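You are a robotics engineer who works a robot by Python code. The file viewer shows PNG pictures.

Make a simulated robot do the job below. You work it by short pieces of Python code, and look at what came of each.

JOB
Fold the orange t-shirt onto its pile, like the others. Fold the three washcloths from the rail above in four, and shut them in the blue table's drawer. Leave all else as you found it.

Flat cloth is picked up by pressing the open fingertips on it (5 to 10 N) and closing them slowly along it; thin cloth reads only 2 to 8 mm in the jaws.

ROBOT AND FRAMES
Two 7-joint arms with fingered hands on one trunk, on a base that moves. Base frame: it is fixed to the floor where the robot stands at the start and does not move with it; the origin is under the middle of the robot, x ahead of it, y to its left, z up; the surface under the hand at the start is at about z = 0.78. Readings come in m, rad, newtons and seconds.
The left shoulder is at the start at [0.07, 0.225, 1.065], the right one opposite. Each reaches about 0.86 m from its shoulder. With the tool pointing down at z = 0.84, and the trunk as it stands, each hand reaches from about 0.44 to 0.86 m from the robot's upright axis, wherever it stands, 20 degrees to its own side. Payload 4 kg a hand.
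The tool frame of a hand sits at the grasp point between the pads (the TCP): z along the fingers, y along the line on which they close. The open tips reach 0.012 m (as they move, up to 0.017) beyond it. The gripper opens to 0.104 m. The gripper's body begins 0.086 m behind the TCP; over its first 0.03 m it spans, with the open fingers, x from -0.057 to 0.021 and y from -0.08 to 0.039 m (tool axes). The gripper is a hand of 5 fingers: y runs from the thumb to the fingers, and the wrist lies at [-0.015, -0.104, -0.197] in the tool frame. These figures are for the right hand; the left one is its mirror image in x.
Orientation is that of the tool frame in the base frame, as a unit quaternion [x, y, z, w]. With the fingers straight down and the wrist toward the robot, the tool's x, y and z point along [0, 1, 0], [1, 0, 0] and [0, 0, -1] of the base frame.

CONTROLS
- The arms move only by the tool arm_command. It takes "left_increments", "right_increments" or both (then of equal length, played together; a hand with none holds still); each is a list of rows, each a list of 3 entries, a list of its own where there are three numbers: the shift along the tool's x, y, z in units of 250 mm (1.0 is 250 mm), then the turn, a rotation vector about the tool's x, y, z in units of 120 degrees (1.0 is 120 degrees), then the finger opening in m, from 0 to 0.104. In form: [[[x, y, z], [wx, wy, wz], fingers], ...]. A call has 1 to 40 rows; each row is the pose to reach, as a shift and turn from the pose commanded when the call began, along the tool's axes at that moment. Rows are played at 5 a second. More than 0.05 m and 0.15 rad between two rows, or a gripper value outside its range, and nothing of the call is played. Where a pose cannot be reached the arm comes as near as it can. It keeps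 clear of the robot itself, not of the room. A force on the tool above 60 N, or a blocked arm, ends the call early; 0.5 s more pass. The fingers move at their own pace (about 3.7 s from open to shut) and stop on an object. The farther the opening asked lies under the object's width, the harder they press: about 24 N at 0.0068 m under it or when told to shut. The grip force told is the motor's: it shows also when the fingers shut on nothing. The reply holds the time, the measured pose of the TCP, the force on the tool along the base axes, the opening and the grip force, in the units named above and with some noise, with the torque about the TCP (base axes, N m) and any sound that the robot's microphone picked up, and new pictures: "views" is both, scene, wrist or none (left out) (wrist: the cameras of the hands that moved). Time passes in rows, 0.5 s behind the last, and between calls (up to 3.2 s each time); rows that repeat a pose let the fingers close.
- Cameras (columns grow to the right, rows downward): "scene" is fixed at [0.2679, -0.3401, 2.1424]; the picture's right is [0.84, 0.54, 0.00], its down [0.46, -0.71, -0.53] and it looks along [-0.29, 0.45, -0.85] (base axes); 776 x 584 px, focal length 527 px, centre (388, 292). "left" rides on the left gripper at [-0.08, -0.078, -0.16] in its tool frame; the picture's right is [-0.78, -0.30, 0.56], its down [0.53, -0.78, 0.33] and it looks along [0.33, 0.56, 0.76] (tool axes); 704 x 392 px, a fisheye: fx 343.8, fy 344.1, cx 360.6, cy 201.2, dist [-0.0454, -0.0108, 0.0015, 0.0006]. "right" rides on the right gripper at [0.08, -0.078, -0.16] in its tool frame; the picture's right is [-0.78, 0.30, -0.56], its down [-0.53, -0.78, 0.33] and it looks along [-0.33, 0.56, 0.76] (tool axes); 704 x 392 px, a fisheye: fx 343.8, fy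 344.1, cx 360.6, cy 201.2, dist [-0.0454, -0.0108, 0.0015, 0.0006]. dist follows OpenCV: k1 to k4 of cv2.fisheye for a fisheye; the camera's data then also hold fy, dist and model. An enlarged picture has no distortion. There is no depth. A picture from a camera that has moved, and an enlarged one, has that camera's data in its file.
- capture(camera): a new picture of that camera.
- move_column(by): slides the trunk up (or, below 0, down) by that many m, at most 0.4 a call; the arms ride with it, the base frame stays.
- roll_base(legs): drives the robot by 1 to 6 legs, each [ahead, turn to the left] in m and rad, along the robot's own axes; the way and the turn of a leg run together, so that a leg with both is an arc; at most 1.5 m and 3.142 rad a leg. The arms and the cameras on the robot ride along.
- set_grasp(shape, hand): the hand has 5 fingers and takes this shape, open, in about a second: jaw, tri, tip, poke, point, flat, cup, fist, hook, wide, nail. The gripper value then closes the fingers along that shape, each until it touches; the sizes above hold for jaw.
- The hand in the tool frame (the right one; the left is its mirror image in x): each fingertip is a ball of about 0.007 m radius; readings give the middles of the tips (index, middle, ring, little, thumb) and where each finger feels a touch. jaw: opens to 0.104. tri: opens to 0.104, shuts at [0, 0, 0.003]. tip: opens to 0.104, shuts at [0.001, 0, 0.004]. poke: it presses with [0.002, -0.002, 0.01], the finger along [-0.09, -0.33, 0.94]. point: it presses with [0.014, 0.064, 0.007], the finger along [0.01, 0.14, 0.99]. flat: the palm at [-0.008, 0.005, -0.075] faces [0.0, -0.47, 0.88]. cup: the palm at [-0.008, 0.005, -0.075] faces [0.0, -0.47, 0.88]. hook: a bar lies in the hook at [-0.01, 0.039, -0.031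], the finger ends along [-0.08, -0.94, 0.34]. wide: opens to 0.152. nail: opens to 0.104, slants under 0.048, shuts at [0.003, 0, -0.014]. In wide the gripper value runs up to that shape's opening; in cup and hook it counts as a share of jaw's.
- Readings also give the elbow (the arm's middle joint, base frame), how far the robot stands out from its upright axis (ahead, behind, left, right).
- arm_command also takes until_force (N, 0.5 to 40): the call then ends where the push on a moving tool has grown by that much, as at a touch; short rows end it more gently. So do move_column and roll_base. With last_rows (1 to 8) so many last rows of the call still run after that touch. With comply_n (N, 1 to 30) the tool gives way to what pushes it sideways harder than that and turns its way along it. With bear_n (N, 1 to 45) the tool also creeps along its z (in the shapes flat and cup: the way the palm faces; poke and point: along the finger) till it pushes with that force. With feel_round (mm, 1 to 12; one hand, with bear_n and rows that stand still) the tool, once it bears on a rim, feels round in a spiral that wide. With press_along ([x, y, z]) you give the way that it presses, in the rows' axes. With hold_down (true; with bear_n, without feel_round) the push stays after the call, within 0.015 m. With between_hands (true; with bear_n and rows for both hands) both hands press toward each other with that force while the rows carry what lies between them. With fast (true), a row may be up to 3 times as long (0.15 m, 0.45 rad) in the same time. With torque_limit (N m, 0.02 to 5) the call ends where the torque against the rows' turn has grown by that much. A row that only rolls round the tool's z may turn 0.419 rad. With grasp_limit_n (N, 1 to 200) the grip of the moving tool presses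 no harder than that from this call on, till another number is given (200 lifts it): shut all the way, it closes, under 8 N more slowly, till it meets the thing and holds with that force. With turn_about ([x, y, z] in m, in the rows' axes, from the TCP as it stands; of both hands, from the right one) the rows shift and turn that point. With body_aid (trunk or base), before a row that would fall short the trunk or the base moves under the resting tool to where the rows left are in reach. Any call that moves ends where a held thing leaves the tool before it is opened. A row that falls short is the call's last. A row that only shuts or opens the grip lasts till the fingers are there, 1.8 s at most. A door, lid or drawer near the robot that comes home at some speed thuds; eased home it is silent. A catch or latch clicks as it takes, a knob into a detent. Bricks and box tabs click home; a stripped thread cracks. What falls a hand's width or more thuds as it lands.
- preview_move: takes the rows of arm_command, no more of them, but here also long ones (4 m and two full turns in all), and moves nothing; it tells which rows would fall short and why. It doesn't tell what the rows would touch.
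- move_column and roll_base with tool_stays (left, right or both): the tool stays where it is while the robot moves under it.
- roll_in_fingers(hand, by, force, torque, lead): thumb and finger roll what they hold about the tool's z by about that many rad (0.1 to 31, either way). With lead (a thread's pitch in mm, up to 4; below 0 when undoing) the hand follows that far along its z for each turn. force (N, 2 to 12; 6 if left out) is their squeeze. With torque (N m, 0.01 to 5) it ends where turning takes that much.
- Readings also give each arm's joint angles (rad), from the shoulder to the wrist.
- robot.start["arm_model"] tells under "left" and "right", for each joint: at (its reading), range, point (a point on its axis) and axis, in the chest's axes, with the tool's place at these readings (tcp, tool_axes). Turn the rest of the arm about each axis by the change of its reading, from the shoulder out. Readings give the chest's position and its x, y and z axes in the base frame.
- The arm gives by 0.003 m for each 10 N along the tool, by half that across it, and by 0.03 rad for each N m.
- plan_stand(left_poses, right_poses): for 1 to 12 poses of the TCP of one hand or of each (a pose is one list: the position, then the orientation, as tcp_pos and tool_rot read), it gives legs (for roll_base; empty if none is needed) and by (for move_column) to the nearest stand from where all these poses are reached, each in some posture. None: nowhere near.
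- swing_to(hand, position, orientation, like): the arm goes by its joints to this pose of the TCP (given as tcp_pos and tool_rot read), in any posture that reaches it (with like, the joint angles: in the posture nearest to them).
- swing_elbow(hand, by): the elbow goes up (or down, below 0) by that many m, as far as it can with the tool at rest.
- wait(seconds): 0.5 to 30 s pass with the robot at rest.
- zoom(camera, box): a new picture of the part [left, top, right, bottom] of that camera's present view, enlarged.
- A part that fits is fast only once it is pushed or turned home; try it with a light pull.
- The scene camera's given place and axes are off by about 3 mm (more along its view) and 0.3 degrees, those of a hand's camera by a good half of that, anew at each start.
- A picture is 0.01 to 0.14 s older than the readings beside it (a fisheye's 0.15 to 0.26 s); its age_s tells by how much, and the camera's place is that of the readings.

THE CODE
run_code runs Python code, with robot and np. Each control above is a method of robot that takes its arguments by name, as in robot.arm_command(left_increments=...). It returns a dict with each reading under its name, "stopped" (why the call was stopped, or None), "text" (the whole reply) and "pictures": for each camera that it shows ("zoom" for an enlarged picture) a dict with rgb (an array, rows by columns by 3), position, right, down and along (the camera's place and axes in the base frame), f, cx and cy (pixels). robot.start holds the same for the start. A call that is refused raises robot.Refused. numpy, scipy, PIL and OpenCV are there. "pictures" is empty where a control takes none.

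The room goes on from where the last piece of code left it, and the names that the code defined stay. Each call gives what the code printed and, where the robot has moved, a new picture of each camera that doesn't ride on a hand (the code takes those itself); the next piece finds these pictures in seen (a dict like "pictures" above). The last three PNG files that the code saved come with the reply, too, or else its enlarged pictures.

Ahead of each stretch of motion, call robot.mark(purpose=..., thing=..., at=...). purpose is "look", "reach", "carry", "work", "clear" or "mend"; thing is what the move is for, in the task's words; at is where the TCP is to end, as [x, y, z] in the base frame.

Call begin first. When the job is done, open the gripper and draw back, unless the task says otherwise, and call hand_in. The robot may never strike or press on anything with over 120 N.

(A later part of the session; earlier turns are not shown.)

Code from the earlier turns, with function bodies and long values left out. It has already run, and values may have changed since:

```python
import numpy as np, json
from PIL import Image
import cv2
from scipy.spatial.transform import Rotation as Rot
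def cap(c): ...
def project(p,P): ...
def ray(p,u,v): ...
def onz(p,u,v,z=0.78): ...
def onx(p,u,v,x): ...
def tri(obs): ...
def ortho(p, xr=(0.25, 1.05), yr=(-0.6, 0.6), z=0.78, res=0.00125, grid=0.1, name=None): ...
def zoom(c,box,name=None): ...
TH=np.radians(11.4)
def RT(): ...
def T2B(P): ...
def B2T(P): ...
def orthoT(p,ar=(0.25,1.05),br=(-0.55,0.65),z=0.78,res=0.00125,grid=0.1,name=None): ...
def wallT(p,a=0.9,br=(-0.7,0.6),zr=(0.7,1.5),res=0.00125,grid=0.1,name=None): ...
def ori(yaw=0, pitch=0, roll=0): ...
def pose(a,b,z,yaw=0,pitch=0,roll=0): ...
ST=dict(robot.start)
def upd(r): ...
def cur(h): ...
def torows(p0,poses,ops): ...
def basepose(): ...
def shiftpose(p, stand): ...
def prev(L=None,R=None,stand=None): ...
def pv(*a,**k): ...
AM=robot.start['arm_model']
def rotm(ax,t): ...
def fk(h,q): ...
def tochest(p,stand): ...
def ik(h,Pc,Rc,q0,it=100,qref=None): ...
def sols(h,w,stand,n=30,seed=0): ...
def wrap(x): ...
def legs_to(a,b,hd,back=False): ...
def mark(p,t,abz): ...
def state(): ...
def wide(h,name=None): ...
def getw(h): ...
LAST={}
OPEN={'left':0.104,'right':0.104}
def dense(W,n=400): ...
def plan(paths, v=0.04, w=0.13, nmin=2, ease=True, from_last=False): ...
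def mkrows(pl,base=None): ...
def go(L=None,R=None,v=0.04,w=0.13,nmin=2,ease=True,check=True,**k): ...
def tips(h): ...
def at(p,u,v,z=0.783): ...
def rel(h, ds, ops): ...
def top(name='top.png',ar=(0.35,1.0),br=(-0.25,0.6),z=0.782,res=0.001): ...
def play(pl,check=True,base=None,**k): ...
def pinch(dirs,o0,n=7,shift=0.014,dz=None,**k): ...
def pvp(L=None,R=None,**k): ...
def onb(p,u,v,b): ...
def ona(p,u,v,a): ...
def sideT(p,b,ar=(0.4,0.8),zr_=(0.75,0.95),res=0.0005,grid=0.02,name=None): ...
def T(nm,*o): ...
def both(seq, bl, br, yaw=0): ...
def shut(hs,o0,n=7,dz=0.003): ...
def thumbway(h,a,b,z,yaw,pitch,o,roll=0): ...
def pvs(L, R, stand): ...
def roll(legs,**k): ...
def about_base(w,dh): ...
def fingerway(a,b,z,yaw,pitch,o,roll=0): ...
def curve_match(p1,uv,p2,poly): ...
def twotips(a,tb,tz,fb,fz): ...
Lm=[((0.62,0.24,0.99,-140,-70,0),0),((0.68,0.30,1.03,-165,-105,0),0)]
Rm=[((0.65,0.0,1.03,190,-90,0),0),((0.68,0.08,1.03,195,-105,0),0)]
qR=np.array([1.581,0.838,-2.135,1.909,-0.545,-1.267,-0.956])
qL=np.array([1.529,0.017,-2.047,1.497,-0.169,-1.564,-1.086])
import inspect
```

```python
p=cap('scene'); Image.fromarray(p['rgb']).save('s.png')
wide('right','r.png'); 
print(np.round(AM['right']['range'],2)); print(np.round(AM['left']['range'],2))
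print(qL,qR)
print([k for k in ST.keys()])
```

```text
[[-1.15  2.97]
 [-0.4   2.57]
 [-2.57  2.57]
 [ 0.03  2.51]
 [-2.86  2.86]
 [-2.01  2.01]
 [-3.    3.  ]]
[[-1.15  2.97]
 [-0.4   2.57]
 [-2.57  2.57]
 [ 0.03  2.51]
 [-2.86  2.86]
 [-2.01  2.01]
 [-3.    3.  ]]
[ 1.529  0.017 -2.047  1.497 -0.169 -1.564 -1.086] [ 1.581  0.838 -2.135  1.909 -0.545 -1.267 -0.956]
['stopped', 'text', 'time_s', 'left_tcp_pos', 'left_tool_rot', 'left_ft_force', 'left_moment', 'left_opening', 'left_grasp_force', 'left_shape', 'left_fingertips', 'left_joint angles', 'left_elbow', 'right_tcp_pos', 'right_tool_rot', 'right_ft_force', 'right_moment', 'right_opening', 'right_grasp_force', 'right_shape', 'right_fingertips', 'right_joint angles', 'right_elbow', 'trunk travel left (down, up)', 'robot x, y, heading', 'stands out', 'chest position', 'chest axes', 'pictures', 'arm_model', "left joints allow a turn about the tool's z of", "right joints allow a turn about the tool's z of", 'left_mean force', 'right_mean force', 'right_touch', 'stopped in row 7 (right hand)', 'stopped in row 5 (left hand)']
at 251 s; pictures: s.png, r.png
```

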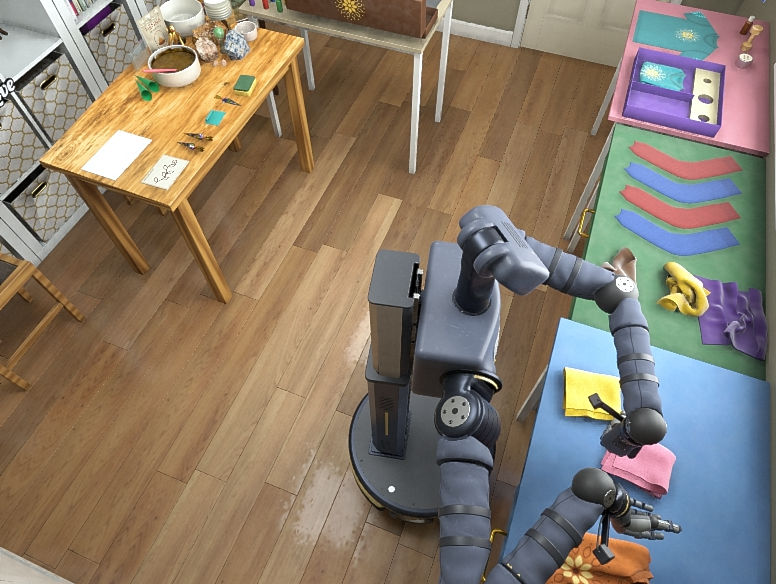

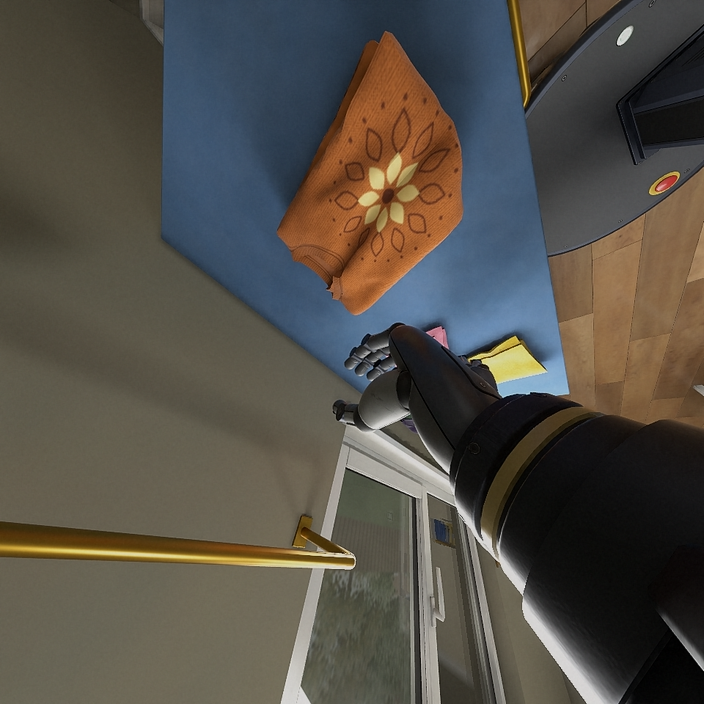

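```python
S0=(0.099,0.194,12.263,0.0706)
S1=(0.15,-0.06,-34,0.0706)
S2=(0.032,-0.04,15,0.0706)
def chk(h,ws,stand,q0,pr=True):
    q=np.array(q0,float); out=[]
    for w in ws:
        Pc,Rc=tochest(pose(*w[:6]),stand); q,e=ik(h,Pc,Rc,q)
        P,Rm,pts,axs=fk(h,q); 
        Q=Rot.from_euler('z',TH+np.radians(stand[2])); Sx=T2B([stand[0],stand[1],1.0653+stand[3]])
        el=B2T(Q.apply(pts[3])+Sx)
        if pr: print(h,np.round(w[:6],3),'e %.4f'%e,q.round(2),'elbow',el.round(2))
        out.append(q.copy())
    return out
def to_stand(w,Sa,Sb):
    # pose w (at stand Sa) -> where it is when the robot is at Sb
    d=np.radians(Sb[2]-Sa[2]); x,y=w[0]-Sa[0],w[1]-Sa[1]
    return (Sb[0]+np.cos(d)*x-np.sin(d)*y,Sb[1]+np.sin(d)*x+np.cos(d)*y,w[2],w[3]+Sb[2]-Sa[2])+tuple(w[4:])
Ltrav=(0.62,-0.33,1.05,-195,-112,0,0.04); Rtrav=(0.56,-0.53,1.05,162,-112,0,0.04)
Lt0=to_stand(Ltrav,S1,S0); Rt0=to_stand(Rtrav,S1,S0); print(np.round(Lt0,3),np.round(Rt0,3))
qa=chk('left',[Ltrav,(0.76,-0.393,1.04,-192,-130,0),(0.802,-0.402,1.08,-192,-135,0),(0.74,-0.39,1.11,-192,-122,0),(0.65,-0.36,1.195,-195,-102,0),(0.555,-0.31,1.245,-200,-85,0)],S1,qL)
qb=chk('right',[Rtrav,(0.755,-0.592,1.036,168,-130,0),(0.795,-0.601,1.076,168,-135,0),(0.73,-0.59,1.11,168,-122,0),(0.62,-0.56,1.195,165,-102,0),(0.50,-0.505,1.245,160,-85,0)],S1,qR)
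seq=[(0.43,0,1.2,-60,0),(0.41,0,1.087,-45,0),(0.42,0,1.046,-45,0),(0.485,0,0.992,-45,0),(0.557,0,0.925,-45,0),(0.465,0,0.808,-45,0),(0.43,0,0.815,-45,0)]
L,R=both(seq,0.253,0.045)
chk('left',L,S2,qa[-1]); chk('right',R,S2,qb[-1])
# joint-linear swing of right arm at present stand
q0=np.array(ST['right_joint angles']); q1=qb[0]
Q=Rot.from_euler('z',TH+np.radians(S0[2])); Sx=T2B([S0[0],S0[1],1.0653+S0[3]])
for s in np.linspace(0,1,9):
    P,Rm,pts,axs=fk('right',q0*(1-s)+q1*s); print(round(s,2),B2T(Q.apply(P)+Sx).round(3),'wrist',B2T(Q.apply(pts[5])+Sx).round(2),'elb',B2T(Q.apply(pts[3])+Sx).round(2))
print(ST['stands out'])
```

```text
[   0.619    0.347    1.05  -148.737 -112.       0.       0.04 ] [   0.722    0.165    1.05   208.263 -112.       0.       0.04 ]
left [   0.62   -0.33    1.05 -195.   -112.      0.  ] e 0.0002 [ 2.13 -0.13 -2.24  1.98  0.93 -1.69 -0.64] elbow [ 0.54 -0.12  1.3 ]
left [   0.76    -0.393    1.04  -192.    -130.       0.   ] e 0.0000 [ 1.81 -0.11 -2.42  1.4   0.49 -1.6  -0.81] elbow [ 0.57 -0.13  1.2 ]
left [   0.802   -0.402    1.08  -192.    -135.       0.   ] e 0.0000 [ 1.83 -0.1  -2.46  1.26  0.43 -1.5  -0.84] elbow [ 0.57 -0.13  1.21]
left [   0.74   -0.39    1.11 -192.   -122.      0.  ] e 0.0000 [ 2.02 -0.04 -2.27  1.55  0.67 -1.56 -0.94] elbow [ 0.57 -0.1   1.27]
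left [   0.65    -0.36     1.195 -195.    -102.       0.   ] e 0.0002 [ 2.28  0.1  -1.92  1.77  1.15 -1.59 -1.19] elbow [ 0.55 -0.04  1.35]
left [   0.555   -0.31     1.245 -200.     -85.       0.   ] e 0.0000 [ 2.42  0.2  -1.63  1.85  1.59 -1.7  -1.33] elbow [0.54 0.   1.38]
right [   0.56   -0.53    1.05  162.   -112.      0.  ] e 0.0003 [ 1.89  0.9  -2.17  2.22 -0.01 -0.94 -1.27] elbow [ 0.12 -0.61  1.19]
right [   0.755   -0.592    1.036  168.    -130.       0.   ] e 0.0000 [ 1.45  0.48 -1.85  1.24 -0.76 -0.56 -0.74] elbow [ 0.25 -0.56  1.1 ]
right [   0.795   -0.601    1.076  168.    -135.       0.   ] e 0.0000 [ 1.44  0.35 -1.77  0.99 -0.94 -0.49 -0.58] elbow [ 0.29 -0.54  1.09]
right [   0.73   -0.59    1.11  168.   -122.      0.  ] e 0.0001 [ 1.65  0.62 -1.82  1.49 -0.11 -0.48 -1.31] elbow [ 0.22 -0.59  1.15]
right [   0.62    -0.56     1.195  165.    -102.       0.   ] e 0.0000 [ 2.43  0.7  -2.31  1.88  1.   -0.53 -1.81] elbow [ 0.12 -0.55  1.32]
right [  0.5    -0.505   1.245 160.    -85.      0.   ] e 0.0000 [ 2.92  0.71 -2.41  2.05  1.85 -0.82 -2.25] elbow [ 0.03 -0.49  1.39]
left [   0.43     0.253    1.2   -180.     -60.       0.   ] e 0.0002 [ 2.26  0.89 -1.49  2.03  1.92 -1.67 -2.2 ] elbow [0.14 0.48 1.28]
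left [   0.41     0.253    1.087 -180.     -45.       0.   ] e 0.0000 [ 2.1   0.9  -1.61  2.12  1.93 -1.64 -2.17] elbow [0.16 0.48 1.25]
left [   0.42     0.253    1.046 -180.     -45.       0.   ] e 0.0000 [ 2.02  0.91 -1.66  2.15  1.83 -1.56 -2.16] elbow [0.17 0.49 1.23]
left [   0.485    0.253    0.992 -180.     -45.       0.   ] e 0.0000 [ 1.89  0.79 -1.74  1.97  1.69 -1.45 -2.23] elbow [0.21 0.47 1.21]
left [   0.557    0.253    0.925 -180.     -45.       0.   ] e 0.0000 [ 1.74  0.64 -1.8   1.7   1.59 -1.33 -2.34] elbow [0.26 0.44 1.18]
left [   0.465    0.253    0.808 -180.     -45.       0.   ] e 0.0000 [ 1.58  0.78 -1.96  2.01  1.28 -1.15 -2.1 ] elbow [0.22 0.47 1.13]
left [   0.43     0.253    0.815 -180.     -45.       0.   ] e 0.0000 [ 1.59  0.85 -1.97  2.14  1.24 -1.17 -2.04] elbow [0.2  0.48 1.13]
right [  0.43    0.045   1.2   180.    -60.      0.   ] e 0.0002 [ 2.88  0.13 -2.06  1.83  2.42 -1.26 -1.62] elbow [ 0.26 -0.24  1.45]
right [  0.41    0.045   1.087 180.    -45.      0.   ] e 0.0000 [ 2.69  0.12 -2.1   1.96  2.47 -1.09 -1.58] elbow [ 0.31 -0.22  1.43]
right [  0.42    0.045   1.046 180.    -45.      0.   ] e 0.0000 [ 2.63  0.08 -2.16  2.    2.41 -0.97 -1.54] elbow [ 0.33 -0.21  1.42]
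right [  0.485   0.045   0.992 180.    -45.      0.   ] e 0.0002 [ 2.47  0.05 -2.31  1.91  2.29 -0.88 -1.62] elbow [ 0.37 -0.19  1.39]
right [  0.557   0.045   0.925 180.    -45.      0.   ] e 0.0000 [ 2.26  0.03 -2.44  1.72  2.2  -0.81 -1.72] elbow [ 0.41 -0.17  1.33]
right [  0.465   0.045   0.808 180.    -45.      0.   ] e 0.0002 [ 2.14 -0.21 -2.54  1.91  1.84 -0.51 -1.15] elbow [ 0.41 -0.09  1.29]
right [  0.43    0.045   0.815 180.    -45.      0.   ] e 0.0000 [ 2.2  -0.28 -2.51  2.    1.81 -0.47 -1.01] elbow [ 0.39 -0.07  1.31]
0.0 [ 0.639 -0.041  1.03 ] wrist [ 0.46 -0.06  1.16] elb [ 0.31 -0.33  1.14]
0.12 [0.616 0.049 1.012] wrist [ 0.47 -0.04  1.15] elb [ 0.33 -0.32  1.15]
0.25 [0.586 0.124 1.022] wrist [ 0.48 -0.03  1.15] elb [ 0.35 -0.31  1.16]
0.38 [0.57  0.178 1.053] wrist [ 0.49 -0.01  1.14] elb [ 0.37 -0.3   1.17]
0.5 [0.576 0.209 1.089] wrist [0.5  0.   1.13] elb [ 0.4  -0.28  1.18]
0.62 [0.606 0.221 1.113] wrist [0.51 0.02 1.11] elb [ 0.42 -0.27  1.19]
0.75 [0.649 0.215 1.116] wrist [0.51 0.04 1.1 ] elb [ 0.44 -0.25  1.19]
0.88 [0.692 0.195 1.093] wrist [0.52 0.05 1.09] elb [ 0.46 -0.23  1.19]
1.0 [0.722 0.165 1.05 ] wrist [0.52 0.07 1.07] elb [ 0.47 -0.21  1.19]
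[0.5, 0.27, 0.31, 0.62]
at 251 s; pictures: none, as the robot has not moved
```

```python
state()
mark('reach','yellow washcloth',(0.52,0.318,0.805))
go(L=[(0.535,0.28,0.875,-95,-22,0,0.055),(0.518,0.318,0.828,-85,0,0,0.06)])
r=go(L=[(0.518,0.318,0.798,-85,0,0,0.06)],v=0.005,ease=False,until_force=5)
state(); print(tips('left'))
zoom('left',[100,0,620,392],'l.png')
```

```text
left abz [0.5598 0.1999 0.8999] y [-0.16 -0.62 -0.77] z [ 0.19  0.74 -0.64] open 0.0329 grip 0.2 F [-3.8 -0.2 -0.9] q [1.484, -0.204, -1.564, 1.307, 1.367, -1.766, -0.539] elbow [0.45 0.41 1.11]
right abz [ 0.6405 -0.045   1.0297] y [-0.14 -0.03 -0.99] z [ 0.97  0.17 -0.14] open 0.0381 grip 0.0 F [0.4 1.8 0.5] q [2.161, 1.559, -2.054, 2.47, -2.149, 1.197, 1.058] elbow [ 0.31 -0.33  1.14]
base [ 0.099  0.194 12.263] chest z 1.1359 stopped None t 250.7
STOPPED: stopped in row 6 (left hand): the force on the tool changed by as much as was asked; the commanded pose now lies on the row's line, as far along as the tool got
left abz [0.5185 0.3178 0.8077] y [ 0.08 -1.    0.  ] z [ 0. -0. -1.] open 0.0598 grip 0.0 F [-1.   1.   0.8] q [1.051, 0.648, -1.316, 1.826, 1.541, -1.072, -0.674] elbow [0.32 0.66 1.  ]
right abz [ 0.6405 -0.0451  1.0296] y [-0.14 -0.03 -0.99] z [ 0.97  0.17 -0.14] open 0.0381 grip 0.1 F [ 1.1 -0.3 -1.2] q [2.161, 1.559, -2.053, 2.468, -2.147, 1.197, 1.056] elbow [ 0.31 -0.33  1.14]
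base [ 0.099  0.194 12.263] chest z 1.1355 stopped stopped in row 6 (left hand): the force on the tool changed by as much as was asked; the commanded pose now lies on the row's line, as far along as the tool got t 254.7
[[0.5157 0.2807 0.8031]
 [0.5328 0.2817 0.804 ]
 [0.5488 0.2825 0.8077]
 [0.5652 0.282  0.8199]
 [0.515  0.355  0.8043]]
at 255 s; pictures: scene, l.png
```

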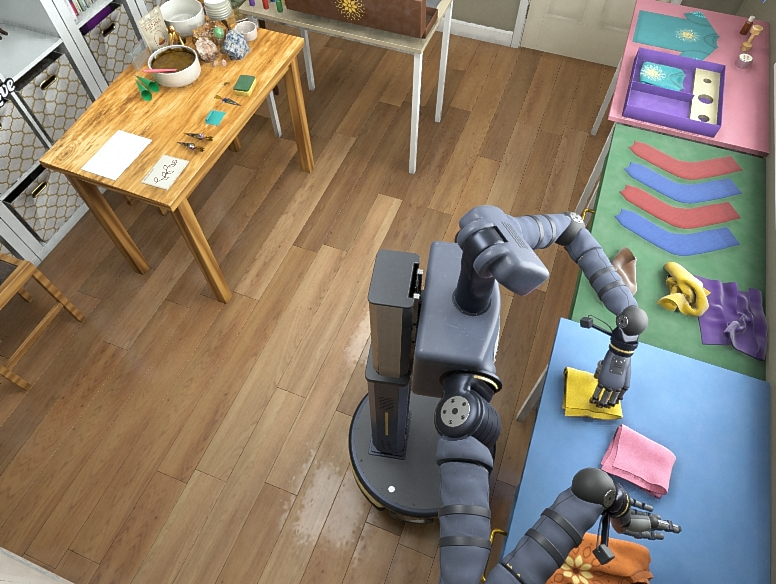

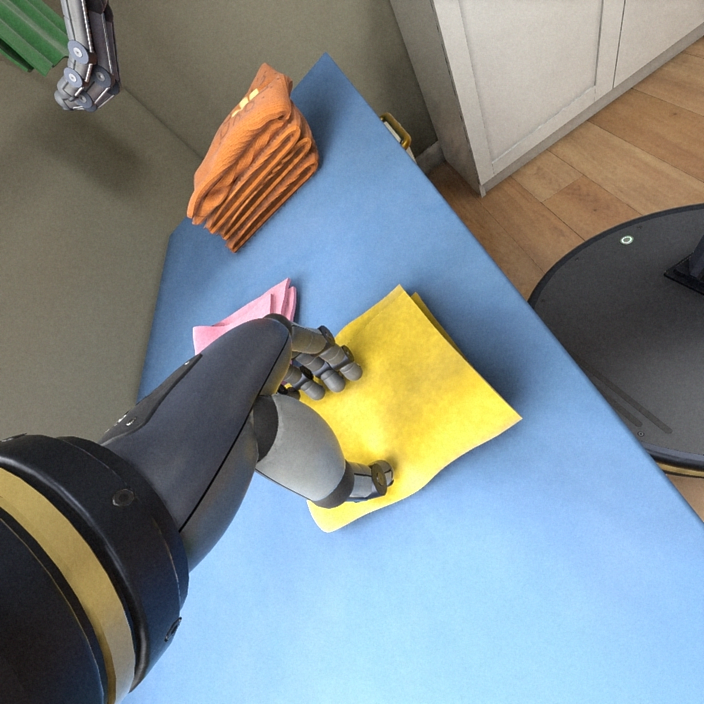

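```python
mark('work','yellow washcloth',(0.518,0.405,0.806))
go(L=[(0.518,0.325,0.8062,-85,0,0,0.06),(0.518,0.405,0.806,-85,0,0,0.06)],v=0.016)
state()
zoom('left',[100,0,620,392],'l.png'); top('t0.png')
```

```text
left abz [0.5171 0.405  0.8069] y [ 0.09 -1.   -0.  ] z [-0.  0. -1.] open 0.0595 grip 0.1 F [ 0.7 -1.4  1.9] q [1.014, 0.829, -1.243, 1.796, 1.682, -1.122, -0.901] elbow [0.27 0.69 1.02]
right abz [ 0.6404 -0.045   1.0297] y [-0.14 -0.03 -0.99] z [ 0.97  0.17 -0.14] open 0.0381 grip 0.2 F [ 1.2 -0.5 -1.4] q [2.161, 1.559, -2.053, 2.468, -2.147, 1.197, 1.056] elbow [ 0.31 -0.33  1.14]
base [ 0.099  0.194 12.263] chest z 1.1355 stopped None t 256.6
at 257 s; pictures: scene, l.png, t0.png
```

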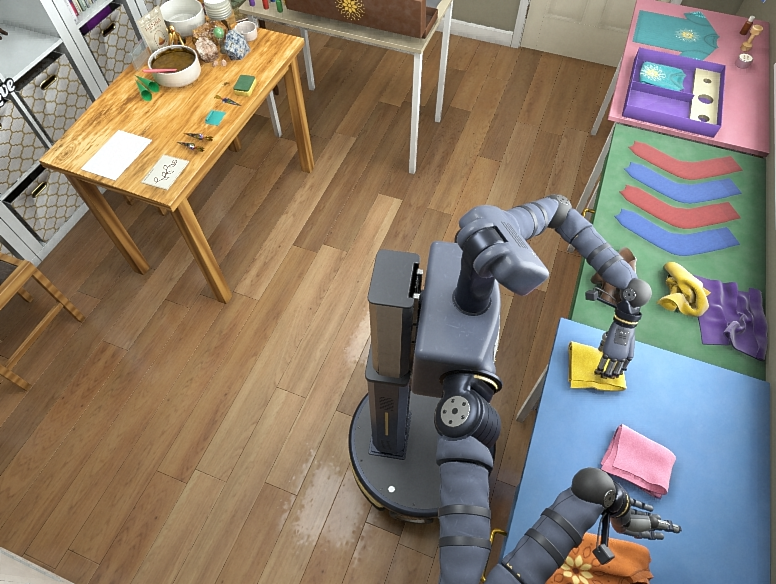

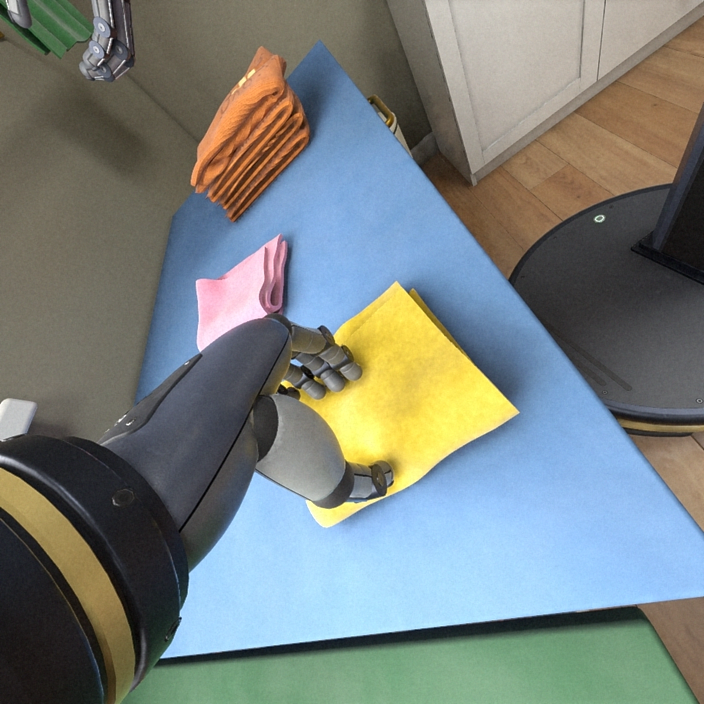

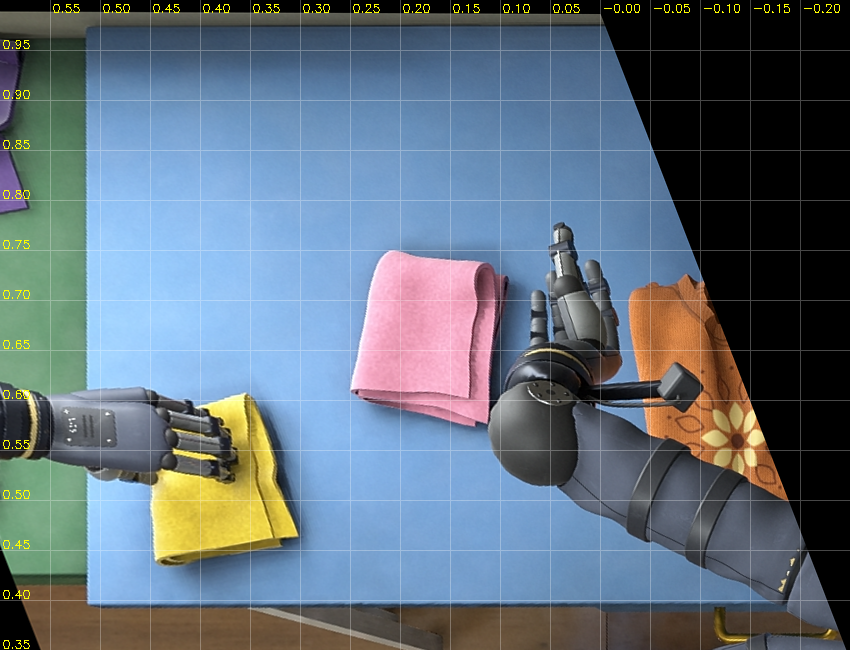

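```python
S1=(0.15,-0.06,-36,0.0706)
Ltrav=(0.61,-0.32,1.05,-196,-112,0,0.04); Rtrav=(0.545,-0.53,1.05,162,-112,0,0.04)
Lt0=to_stand(Ltrav,S1,S0); Rt0=to_stand(Rtrav,S1,S0); print(np.round(Lt0,3),np.round(Rt0,3))
Lw=[(0.518,0.407,0.85,-87,0,0,0.06),(0.55,0.41,0.95,-115,-45,0,0.05),Lt0]
print(pvp(L=Lw))
mark('reach','green washcloth',Lt0[:3])
go(L=Lw)
state()
P,Rr=pose(*Rt0[:6])
qq=chk('right',[Rt0],S0,qR)[0]
mark('reach','green washcloth',Rt0[:3])
r=upd(robot.swing_to(hand='right',position=[float(x) for x in P],orientation=[float(x) for x in Rr.as_quat()],like=[float(x) for x in qq]))
LAST['right']=np.array(Rt0,float); state()
```

```text
[   0.599    0.364    1.05  -147.737 -112.       0.       0.04 ] [   0.713    0.176    1.05   210.263 -112.       0.       0.04 ]
(20, 'every row is in reach')
left abz [0.5996 0.3639 1.0495] y [ 0.32  0.2  -0.93] z [0.79 0.49 0.37] open 0.0403 grip 0.0 F [-1.6  0.5 -1.9] q [2.025, 0.002, -2.155, 2.075, 0.827, -1.848, -0.686] elbow [0.42 0.47 1.27]
right abz [ 0.6405 -0.045   1.0297] y [-0.14 -0.03 -0.99] z [ 0.97  0.17 -0.14] open 0.0381 grip 0.1 F [ 0.8  0.4 -0.8] q [2.162, 1.559, -2.053, 2.468, -2.145, 1.197, 1.056] elbow [ 0.31 -0.33  1.14]
base [ 0.099  0.194 12.263] chest z 1.1353 stopped None t 261.1
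right [   0.713    0.176    1.05   210.263 -112.       0.   ] e 0.0000 [ 1.89  0.89 -2.17  2.23 -0.02 -0.93 -1.27] elbow [ 0.48 -0.21  1.19]
left abz [0.5997 0.364  1.0494] y [ 0.32  0.2  -0.93] z [0.79 0.49 0.37] open 0.0403 grip 0.1 F [-2.1  0.5 -0.4] q [2.023, 0.0, -2.155, 2.073, 0.827, -1.848, -0.686] elbow [0.42 0.47 1.27]
right abz [0.7133 0.1752 1.0492] y [ 0.32  0.18 -0.93] z [0.8  0.47 0.37] open 0.0381 grip 0.1 F [-0.4 -0.1 -0.8] q [1.847, 0.895, -2.124, 2.232, -0.005, -0.939, -1.306] elbow [ 0.48 -0.21  1.19]
base [ 0.099  0.194 12.263] chest z 1.1365 stopped None t 264.3
at 264 s; pictures: scene
```

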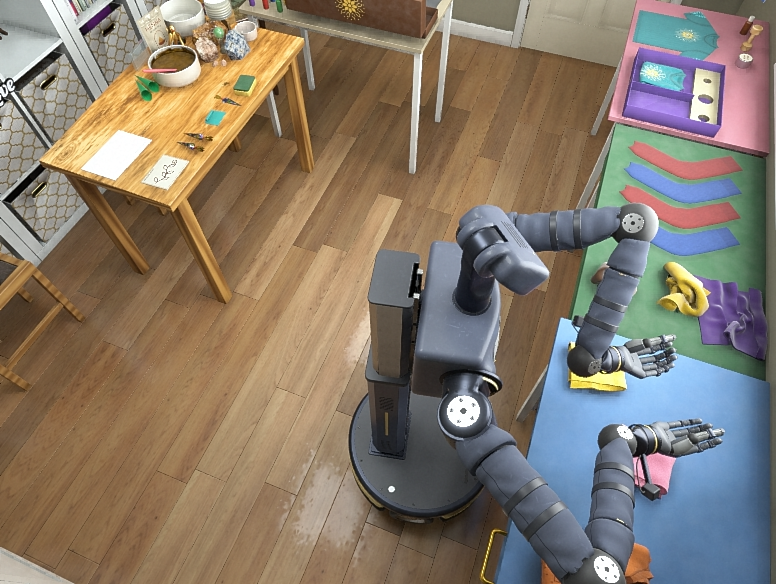

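```python
legs=legs_to(0.15,-0.06,-36); print(legs)
mark('reach','green washcloth',Ltrav[:3])
roll(legs); state()
pl_=wide('left','l.png'); pr_=wide('right','r.png')
```

```text
[[0, -1.586496312609091], [0.25947871019872487, 0], [0, 0.7441453166184857]]
left abz [ 0.607  -0.323   1.0491] y [ 0.36 -0.11 -0.93] z [ 0.89 -0.27  0.38] open 0.0403 grip 0.0 F [-3.2  1.8 -1.1] q [2.019, -0.003, -2.157, 2.072, 0.827, -1.854, -0.686] elbow [ 0.57 -0.12  1.27]
right abz [ 0.5392 -0.5313  1.0497] y [ 0.35 -0.12 -0.93] z [ 0.88 -0.3   0.37] open 0.0381 grip 0.0 F [ 0.4  0.4 -2.1] q [1.845, 0.895, -2.121, 2.236, -0.005, -0.942, -1.304] elbow [ 0.09 -0.61  1.19]
base [  0.15   -0.057 -36.897] chest z 1.1365 stopped None t 272.3
at 272 s; pictures: scene, l.png, r.png
```

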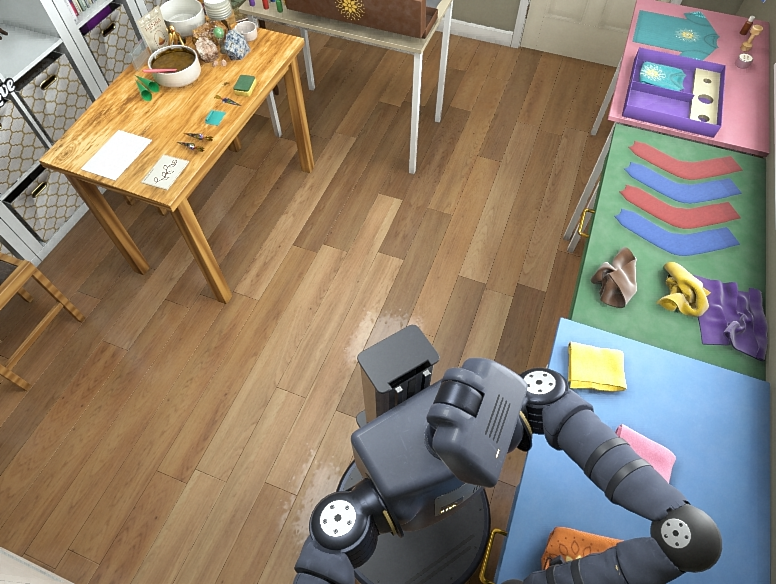

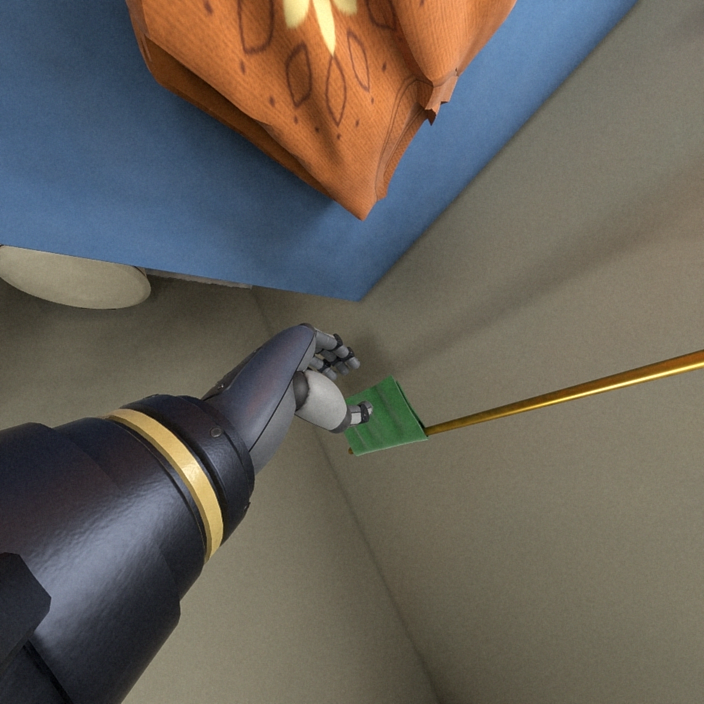

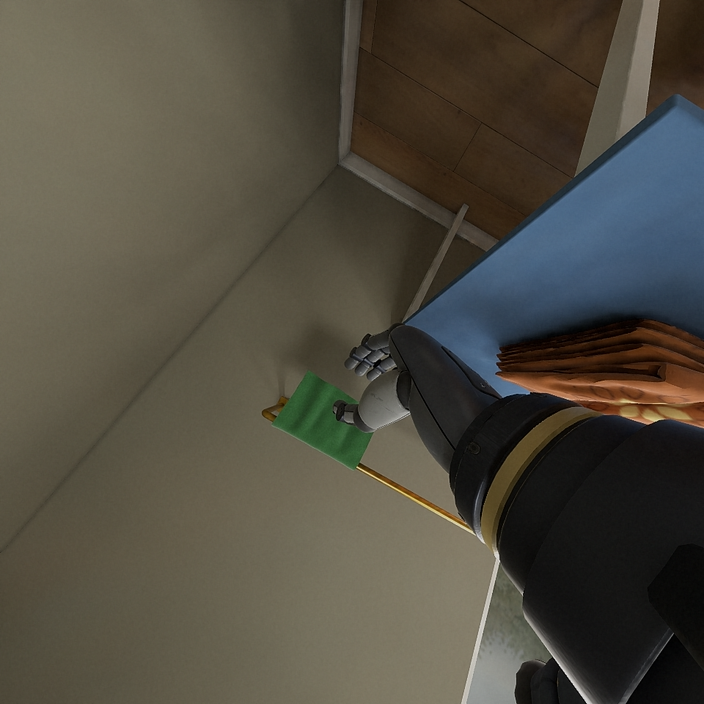

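```python
FL=np.array([0.800,-0.383,1.064]); FR=np.array([0.793,-0.620,1.060])
def zoomat(c,X,half=60,name=None,pts=()):
    p=cap(c); u,v=project(p,T2B(np.array(X)))
    z=zoom(c,[int(max(0,u-half)),int(max(0,v-half)),int(min(704,u+half)),int(min(392,v+half))],None)
    im=np.ascontiguousarray(z['rgb']).copy()
    for Y in pts:
        uu,vv=project(z,T2B(np.array(Y))); cv2.drawMarker(im,(int(round(uu)),int(round(vv))),(255,0,0),cv2.MARKER_CROSS,10,1); print(c,np.round(Y,3),round(uu,1),round(vv,1))
    if name: Image.fromarray(im).save(name)
    return z
g1L=zoomat('left',(0.8,-0.48,1.12),100,'l.png',[FL,FR]); g1R=zoomat('right',(0.8,-0.52,1.12),110,'r.png',[FL,FR])
```

```text
left [ 0.8   -0.383  1.064] 426.7 123.8
left [ 0.793 -0.62   1.06 ] 61.5 321.9
right [ 0.8   -0.383  1.064] 685.8 375.9
right [ 0.793 -0.62   1.06 ] 276.6 133.0
at 272 s; pictures: l.png, r.png
```

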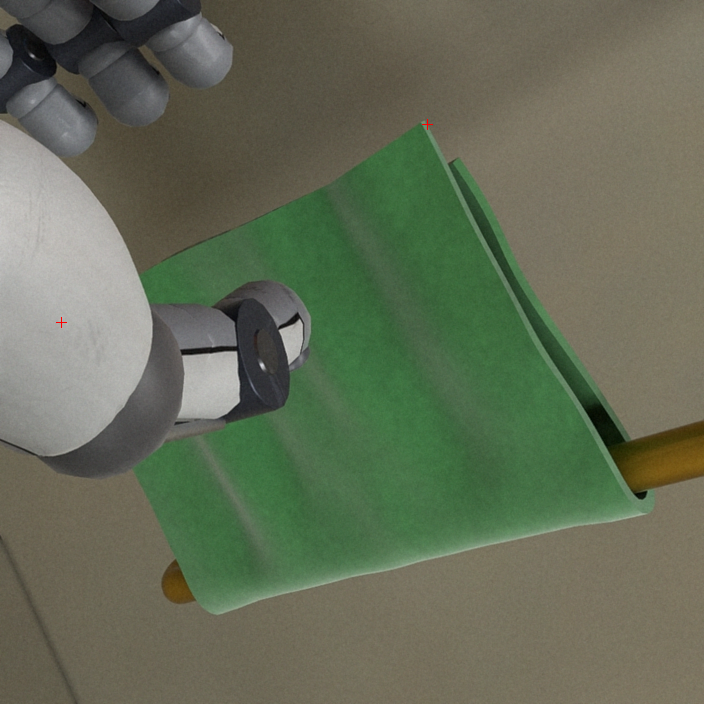

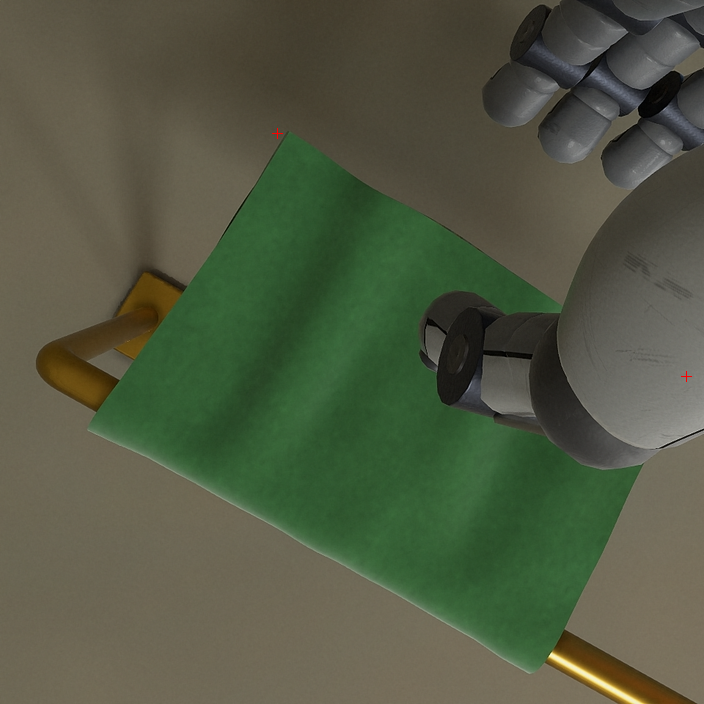

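```python
Lpre=(0.752,-0.391,1.038,-191,-130,0,0.04); Rpre=(0.745,-0.590,1.034,169,-130,0,0.04)
print(pvp(L=[Lpre,(0.802,-0.400,1.078,-191,-135,0,0.04)],R=[Rpre,(0.795,-0.600,1.074,169,-135,0,0.04)]))
mark('reach','green washcloth',Lpre[:3])
go(L=[Lpre],R=[Rpre],v=0.035); state()
g2L=zoomat('left',(0.8,-0.40,1.09),70,'l.png',[FL]); g2R=zoomat('right',(0.8,-0.61,1.09),70,'r.png',[FR])
```

```text
(9, 'every row is in reach')
left abz [ 0.7519 -0.3906  1.0379] y [ 0.63 -0.12 -0.77] z [ 0.75 -0.14  0.64] open 0.0403 grip 0.1 F [-2.4  2.   0.2] q [1.689, 0.061, -2.21, 1.456, 0.279, -1.74, -0.969] elbow [ 0.61 -0.12  1.16]
right abz [ 0.7443 -0.5905  1.0339] y [ 0.63 -0.12 -0.76] z [ 0.75 -0.15  0.65] open 0.0381 grip 0.0 F [-2.8 -1.1 -1.4] q [1.407, 0.438, -1.777, 1.218, -0.826, -0.506, -0.75] elbow [ 0.24 -0.56  1.08]
base [  0.15   -0.057 -36.897] chest z 1.1362 stopped None t 274.3
left [ 0.8   -0.383  1.064] 312.2 146.3
right [ 0.793 -0.62   1.06 ] 441.1 150.2
at 274 s; pictures: scene, l.png, r.png
```

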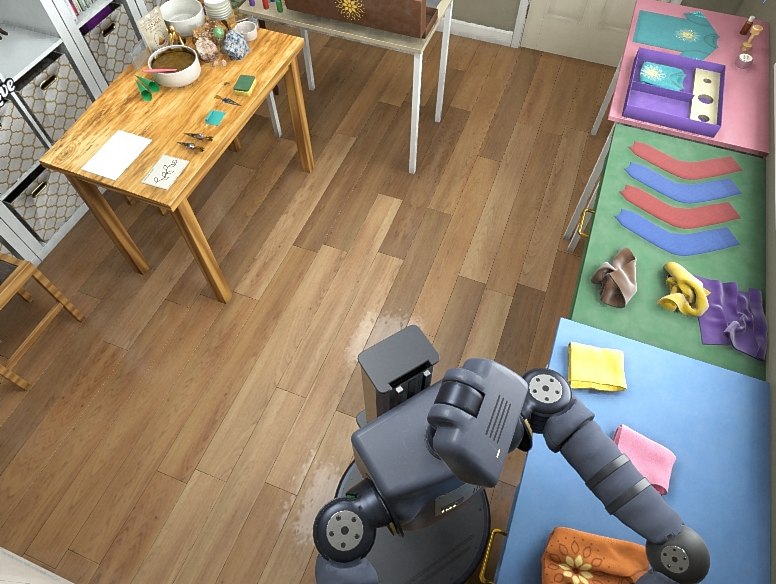

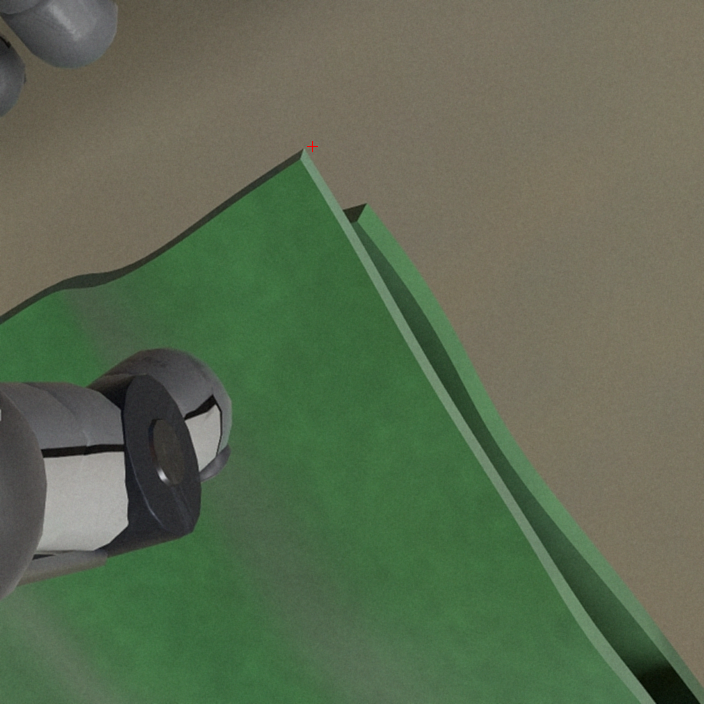

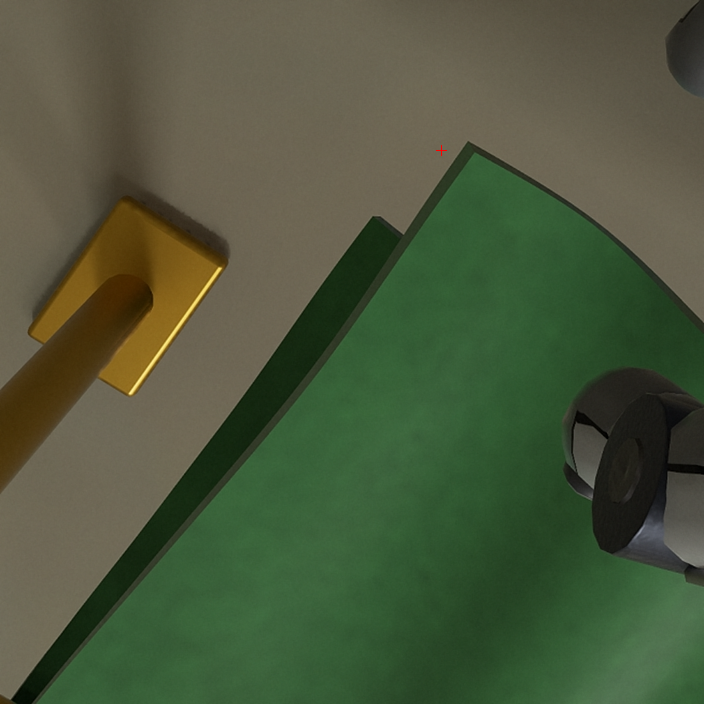

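```python
FLn=T('FL',(g1L,424,122),(g2L,303,154))
BLn=T('BL',(g1L,456,160),(g2L,363,208))
FRn=T('FR',(g1R,289,131),(g2R,472,147))
for a in (0.81,0.82,0.83,0.84): print(a,ona(g2R,378,218,a), ona(g2L,363,208,a))
for a in (0.79,0.795,0.80,0.805): print(a,ona(g2R,472,147,a), ona(g2L,303,154,a))
g3L=zoom('left',[150,40,500,392],'l.png'); g3R=zoom('right',[200,40,550,392],'r.png')
```

```text
FL [ 0.7963 -0.3824  1.063 ] [0.0007 0.0007]
BL [ 0.8116 -0.3874  1.0814] [0.0005 0.0005]
FR [ 0.7932 -0.6158  1.0565] [0.0004 0.0004]
0.81 [ 0.81   -0.6209  1.0816] [ 0.81   -0.3872  1.0808]
0.82 [ 0.82   -0.6204  1.0853] [ 0.82   -0.3923  1.0849]
0.83 [ 0.83   -0.6198  1.089 ] [ 0.83   -0.3974  1.0889]
0.84 [ 0.84   -0.6193  1.0927] [ 0.84   -0.4025  1.0929]
0.79 [ 0.79   -0.6164  1.0558] [ 0.79   -0.3799  1.0611]
0.795 [ 0.795  -0.616   1.0573] [ 0.795  -0.3825  1.0628]
0.8 [ 0.8    -0.6156  1.0587] [ 0.8    -0.3852  1.0645]
0.805 [ 0.805  -0.6152  1.0602] [ 0.805  -0.3878  1.0662]
at 274 s; pictures: l.png, r.png
```

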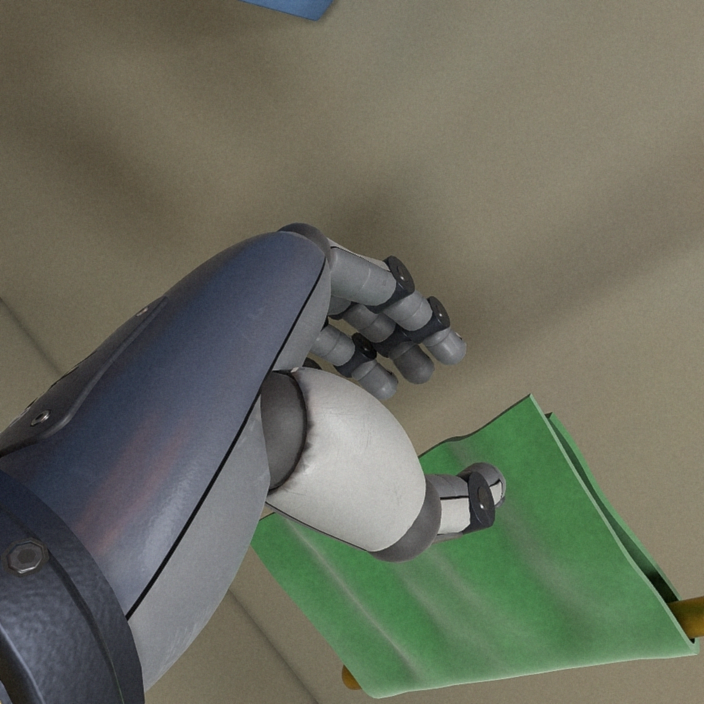

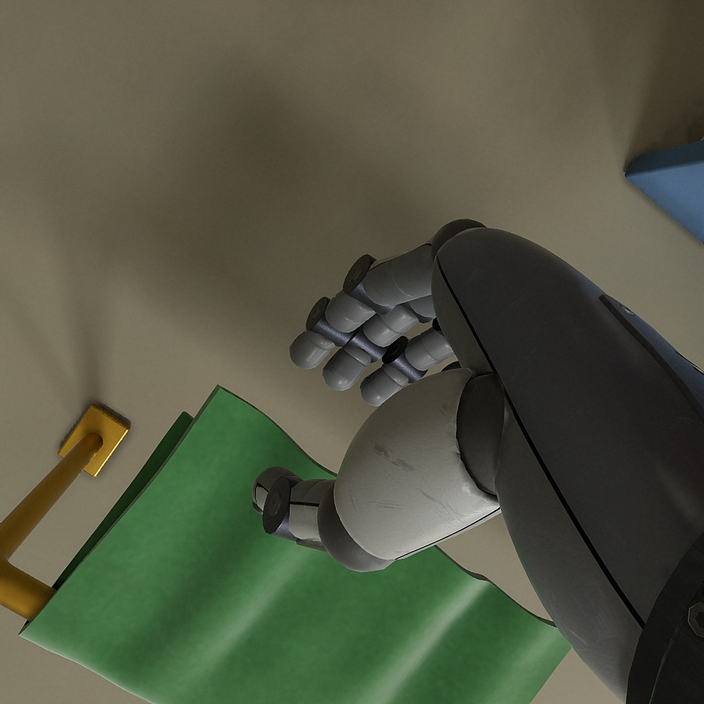

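```python
Lg=(0.7985,-0.4015,1.0760,-191,-135,0,0.04); Rg=(0.7955,-0.597,1.072,169,-135,0,0.04)
Lo=[(0.74,-0.397,1.11,-191,-122,0,0),(0.65,-0.39,1.195,-191,-102,0,0),(0.535,-0.36,1.24,-194,-80,0,0)]
Ro=[(0.737,-0.597,1.108,169,-122,0,0),(0.645,-0.593,1.195,169,-102,0,0),(0.505,-0.562,1.24,166,-80,0,0)]
print(pvp(L=[Lg]+Lo,R=[Rg]+Ro))
mark('reach','green washcloth',Lg[:3])
go(L=[(0.785,-0.399,1.060,-191,-134,0,0.04),Lg],R=[(0.782,-0.595,1.056,169,-134,0,0.04),Rg],v=0.018)
zoom('left',[230,110,450,330],'l0.png'); zoom('right',[254,110,474,330],'r0.png')
state()
```

```text
(12, 'every row is in reach')
left abz [ 0.7988 -0.4019  1.0761] y [ 0.69 -0.14 -0.71] z [ 0.7  -0.14  0.7 ] open 0.0403 grip 0.1 F [-2.7  2.5 -0.5] q [1.621, 0.138, -2.065, 1.314, 0.07, -1.63, -1.117] elbow [ 0.62 -0.1   1.15]
right abz [ 0.7961 -0.5972  1.0723] y [ 0.69 -0.13 -0.71] z [ 0.7  -0.14  0.7 ] open 0.0381 grip 0.1 F [-1.6 -1.4 -2.5] q [1.4, 0.255, -1.693, 0.895, -1.082, -0.415, -0.503] elbow [ 0.29 -0.52  1.08]
base [  0.15   -0.057 -36.897] chest z 1.1375 stopped None t 276.1
at 276 s; pictures: scene, l0.png, r0.png
```

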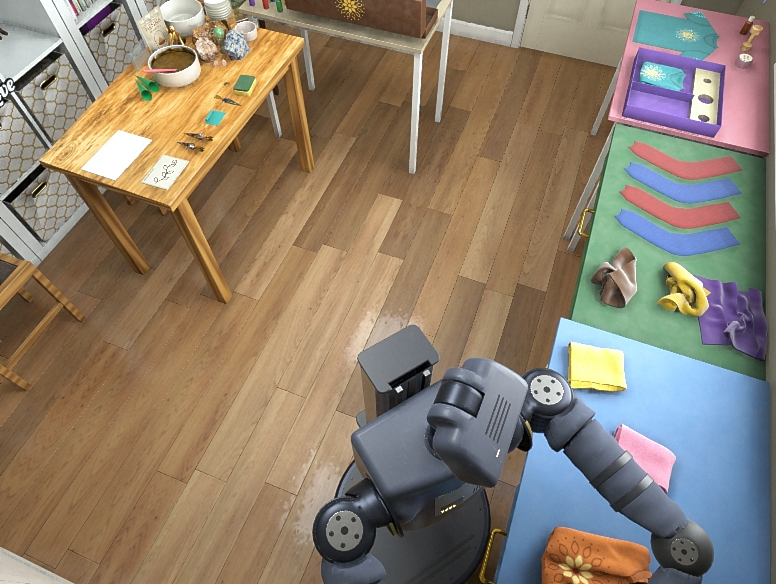

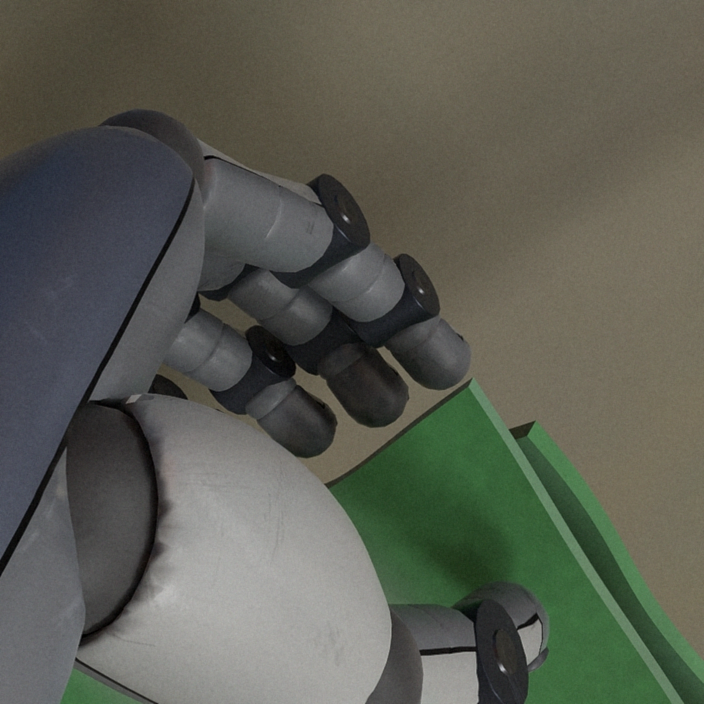

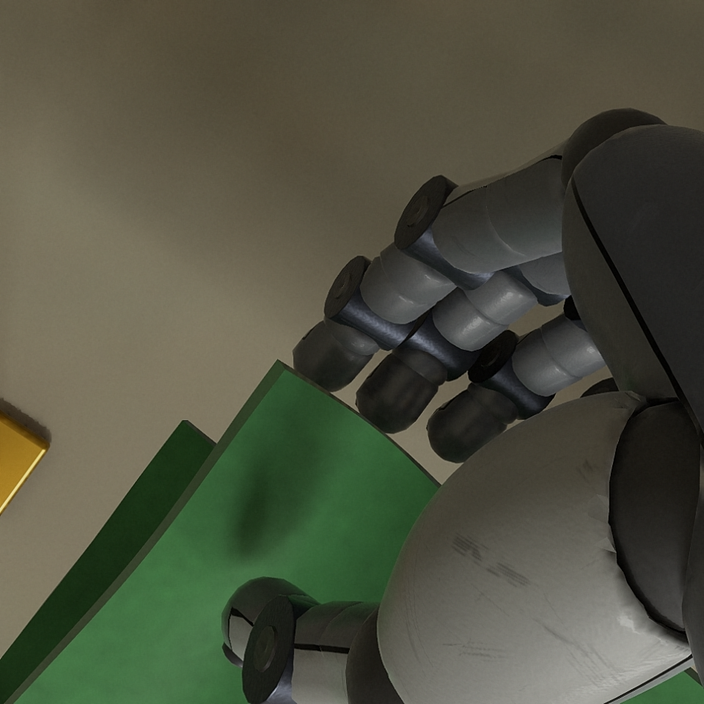

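```python
shut(['left','right'],0.04); state()
zoom('left',[230,110,450,330],'l0.png'); zoom('right',[254,110,474,330],'r0.png')
```

```text
left abz [ 0.7987 -0.4019  1.079 ] y [ 0.69 -0.14 -0.71] z [ 0.7  -0.14  0.7 ] open 0.0056 grip 23.9 F [-2.4  3.2 -2. ] q [1.627, 0.14, -2.061, 1.319, 0.072, -1.632, -1.121] elbow [ 0.62 -0.1   1.15]
right abz [ 0.7966 -0.5975  1.0748] y [ 0.69 -0.13 -0.71] z [ 0.7  -0.14  0.7 ] open 0.0065 grip 23.8 F [-1.6 -0.9 -2.6] q [1.405, 0.257, -1.691, 0.897, -1.077, -0.412, -0.508] elbow [ 0.29 -0.52  1.08]
base [  0.15   -0.057 -36.897] chest z 1.1375 stopped None t 279.6
at 280 s; pictures: scene, l0.png, r0.png
```

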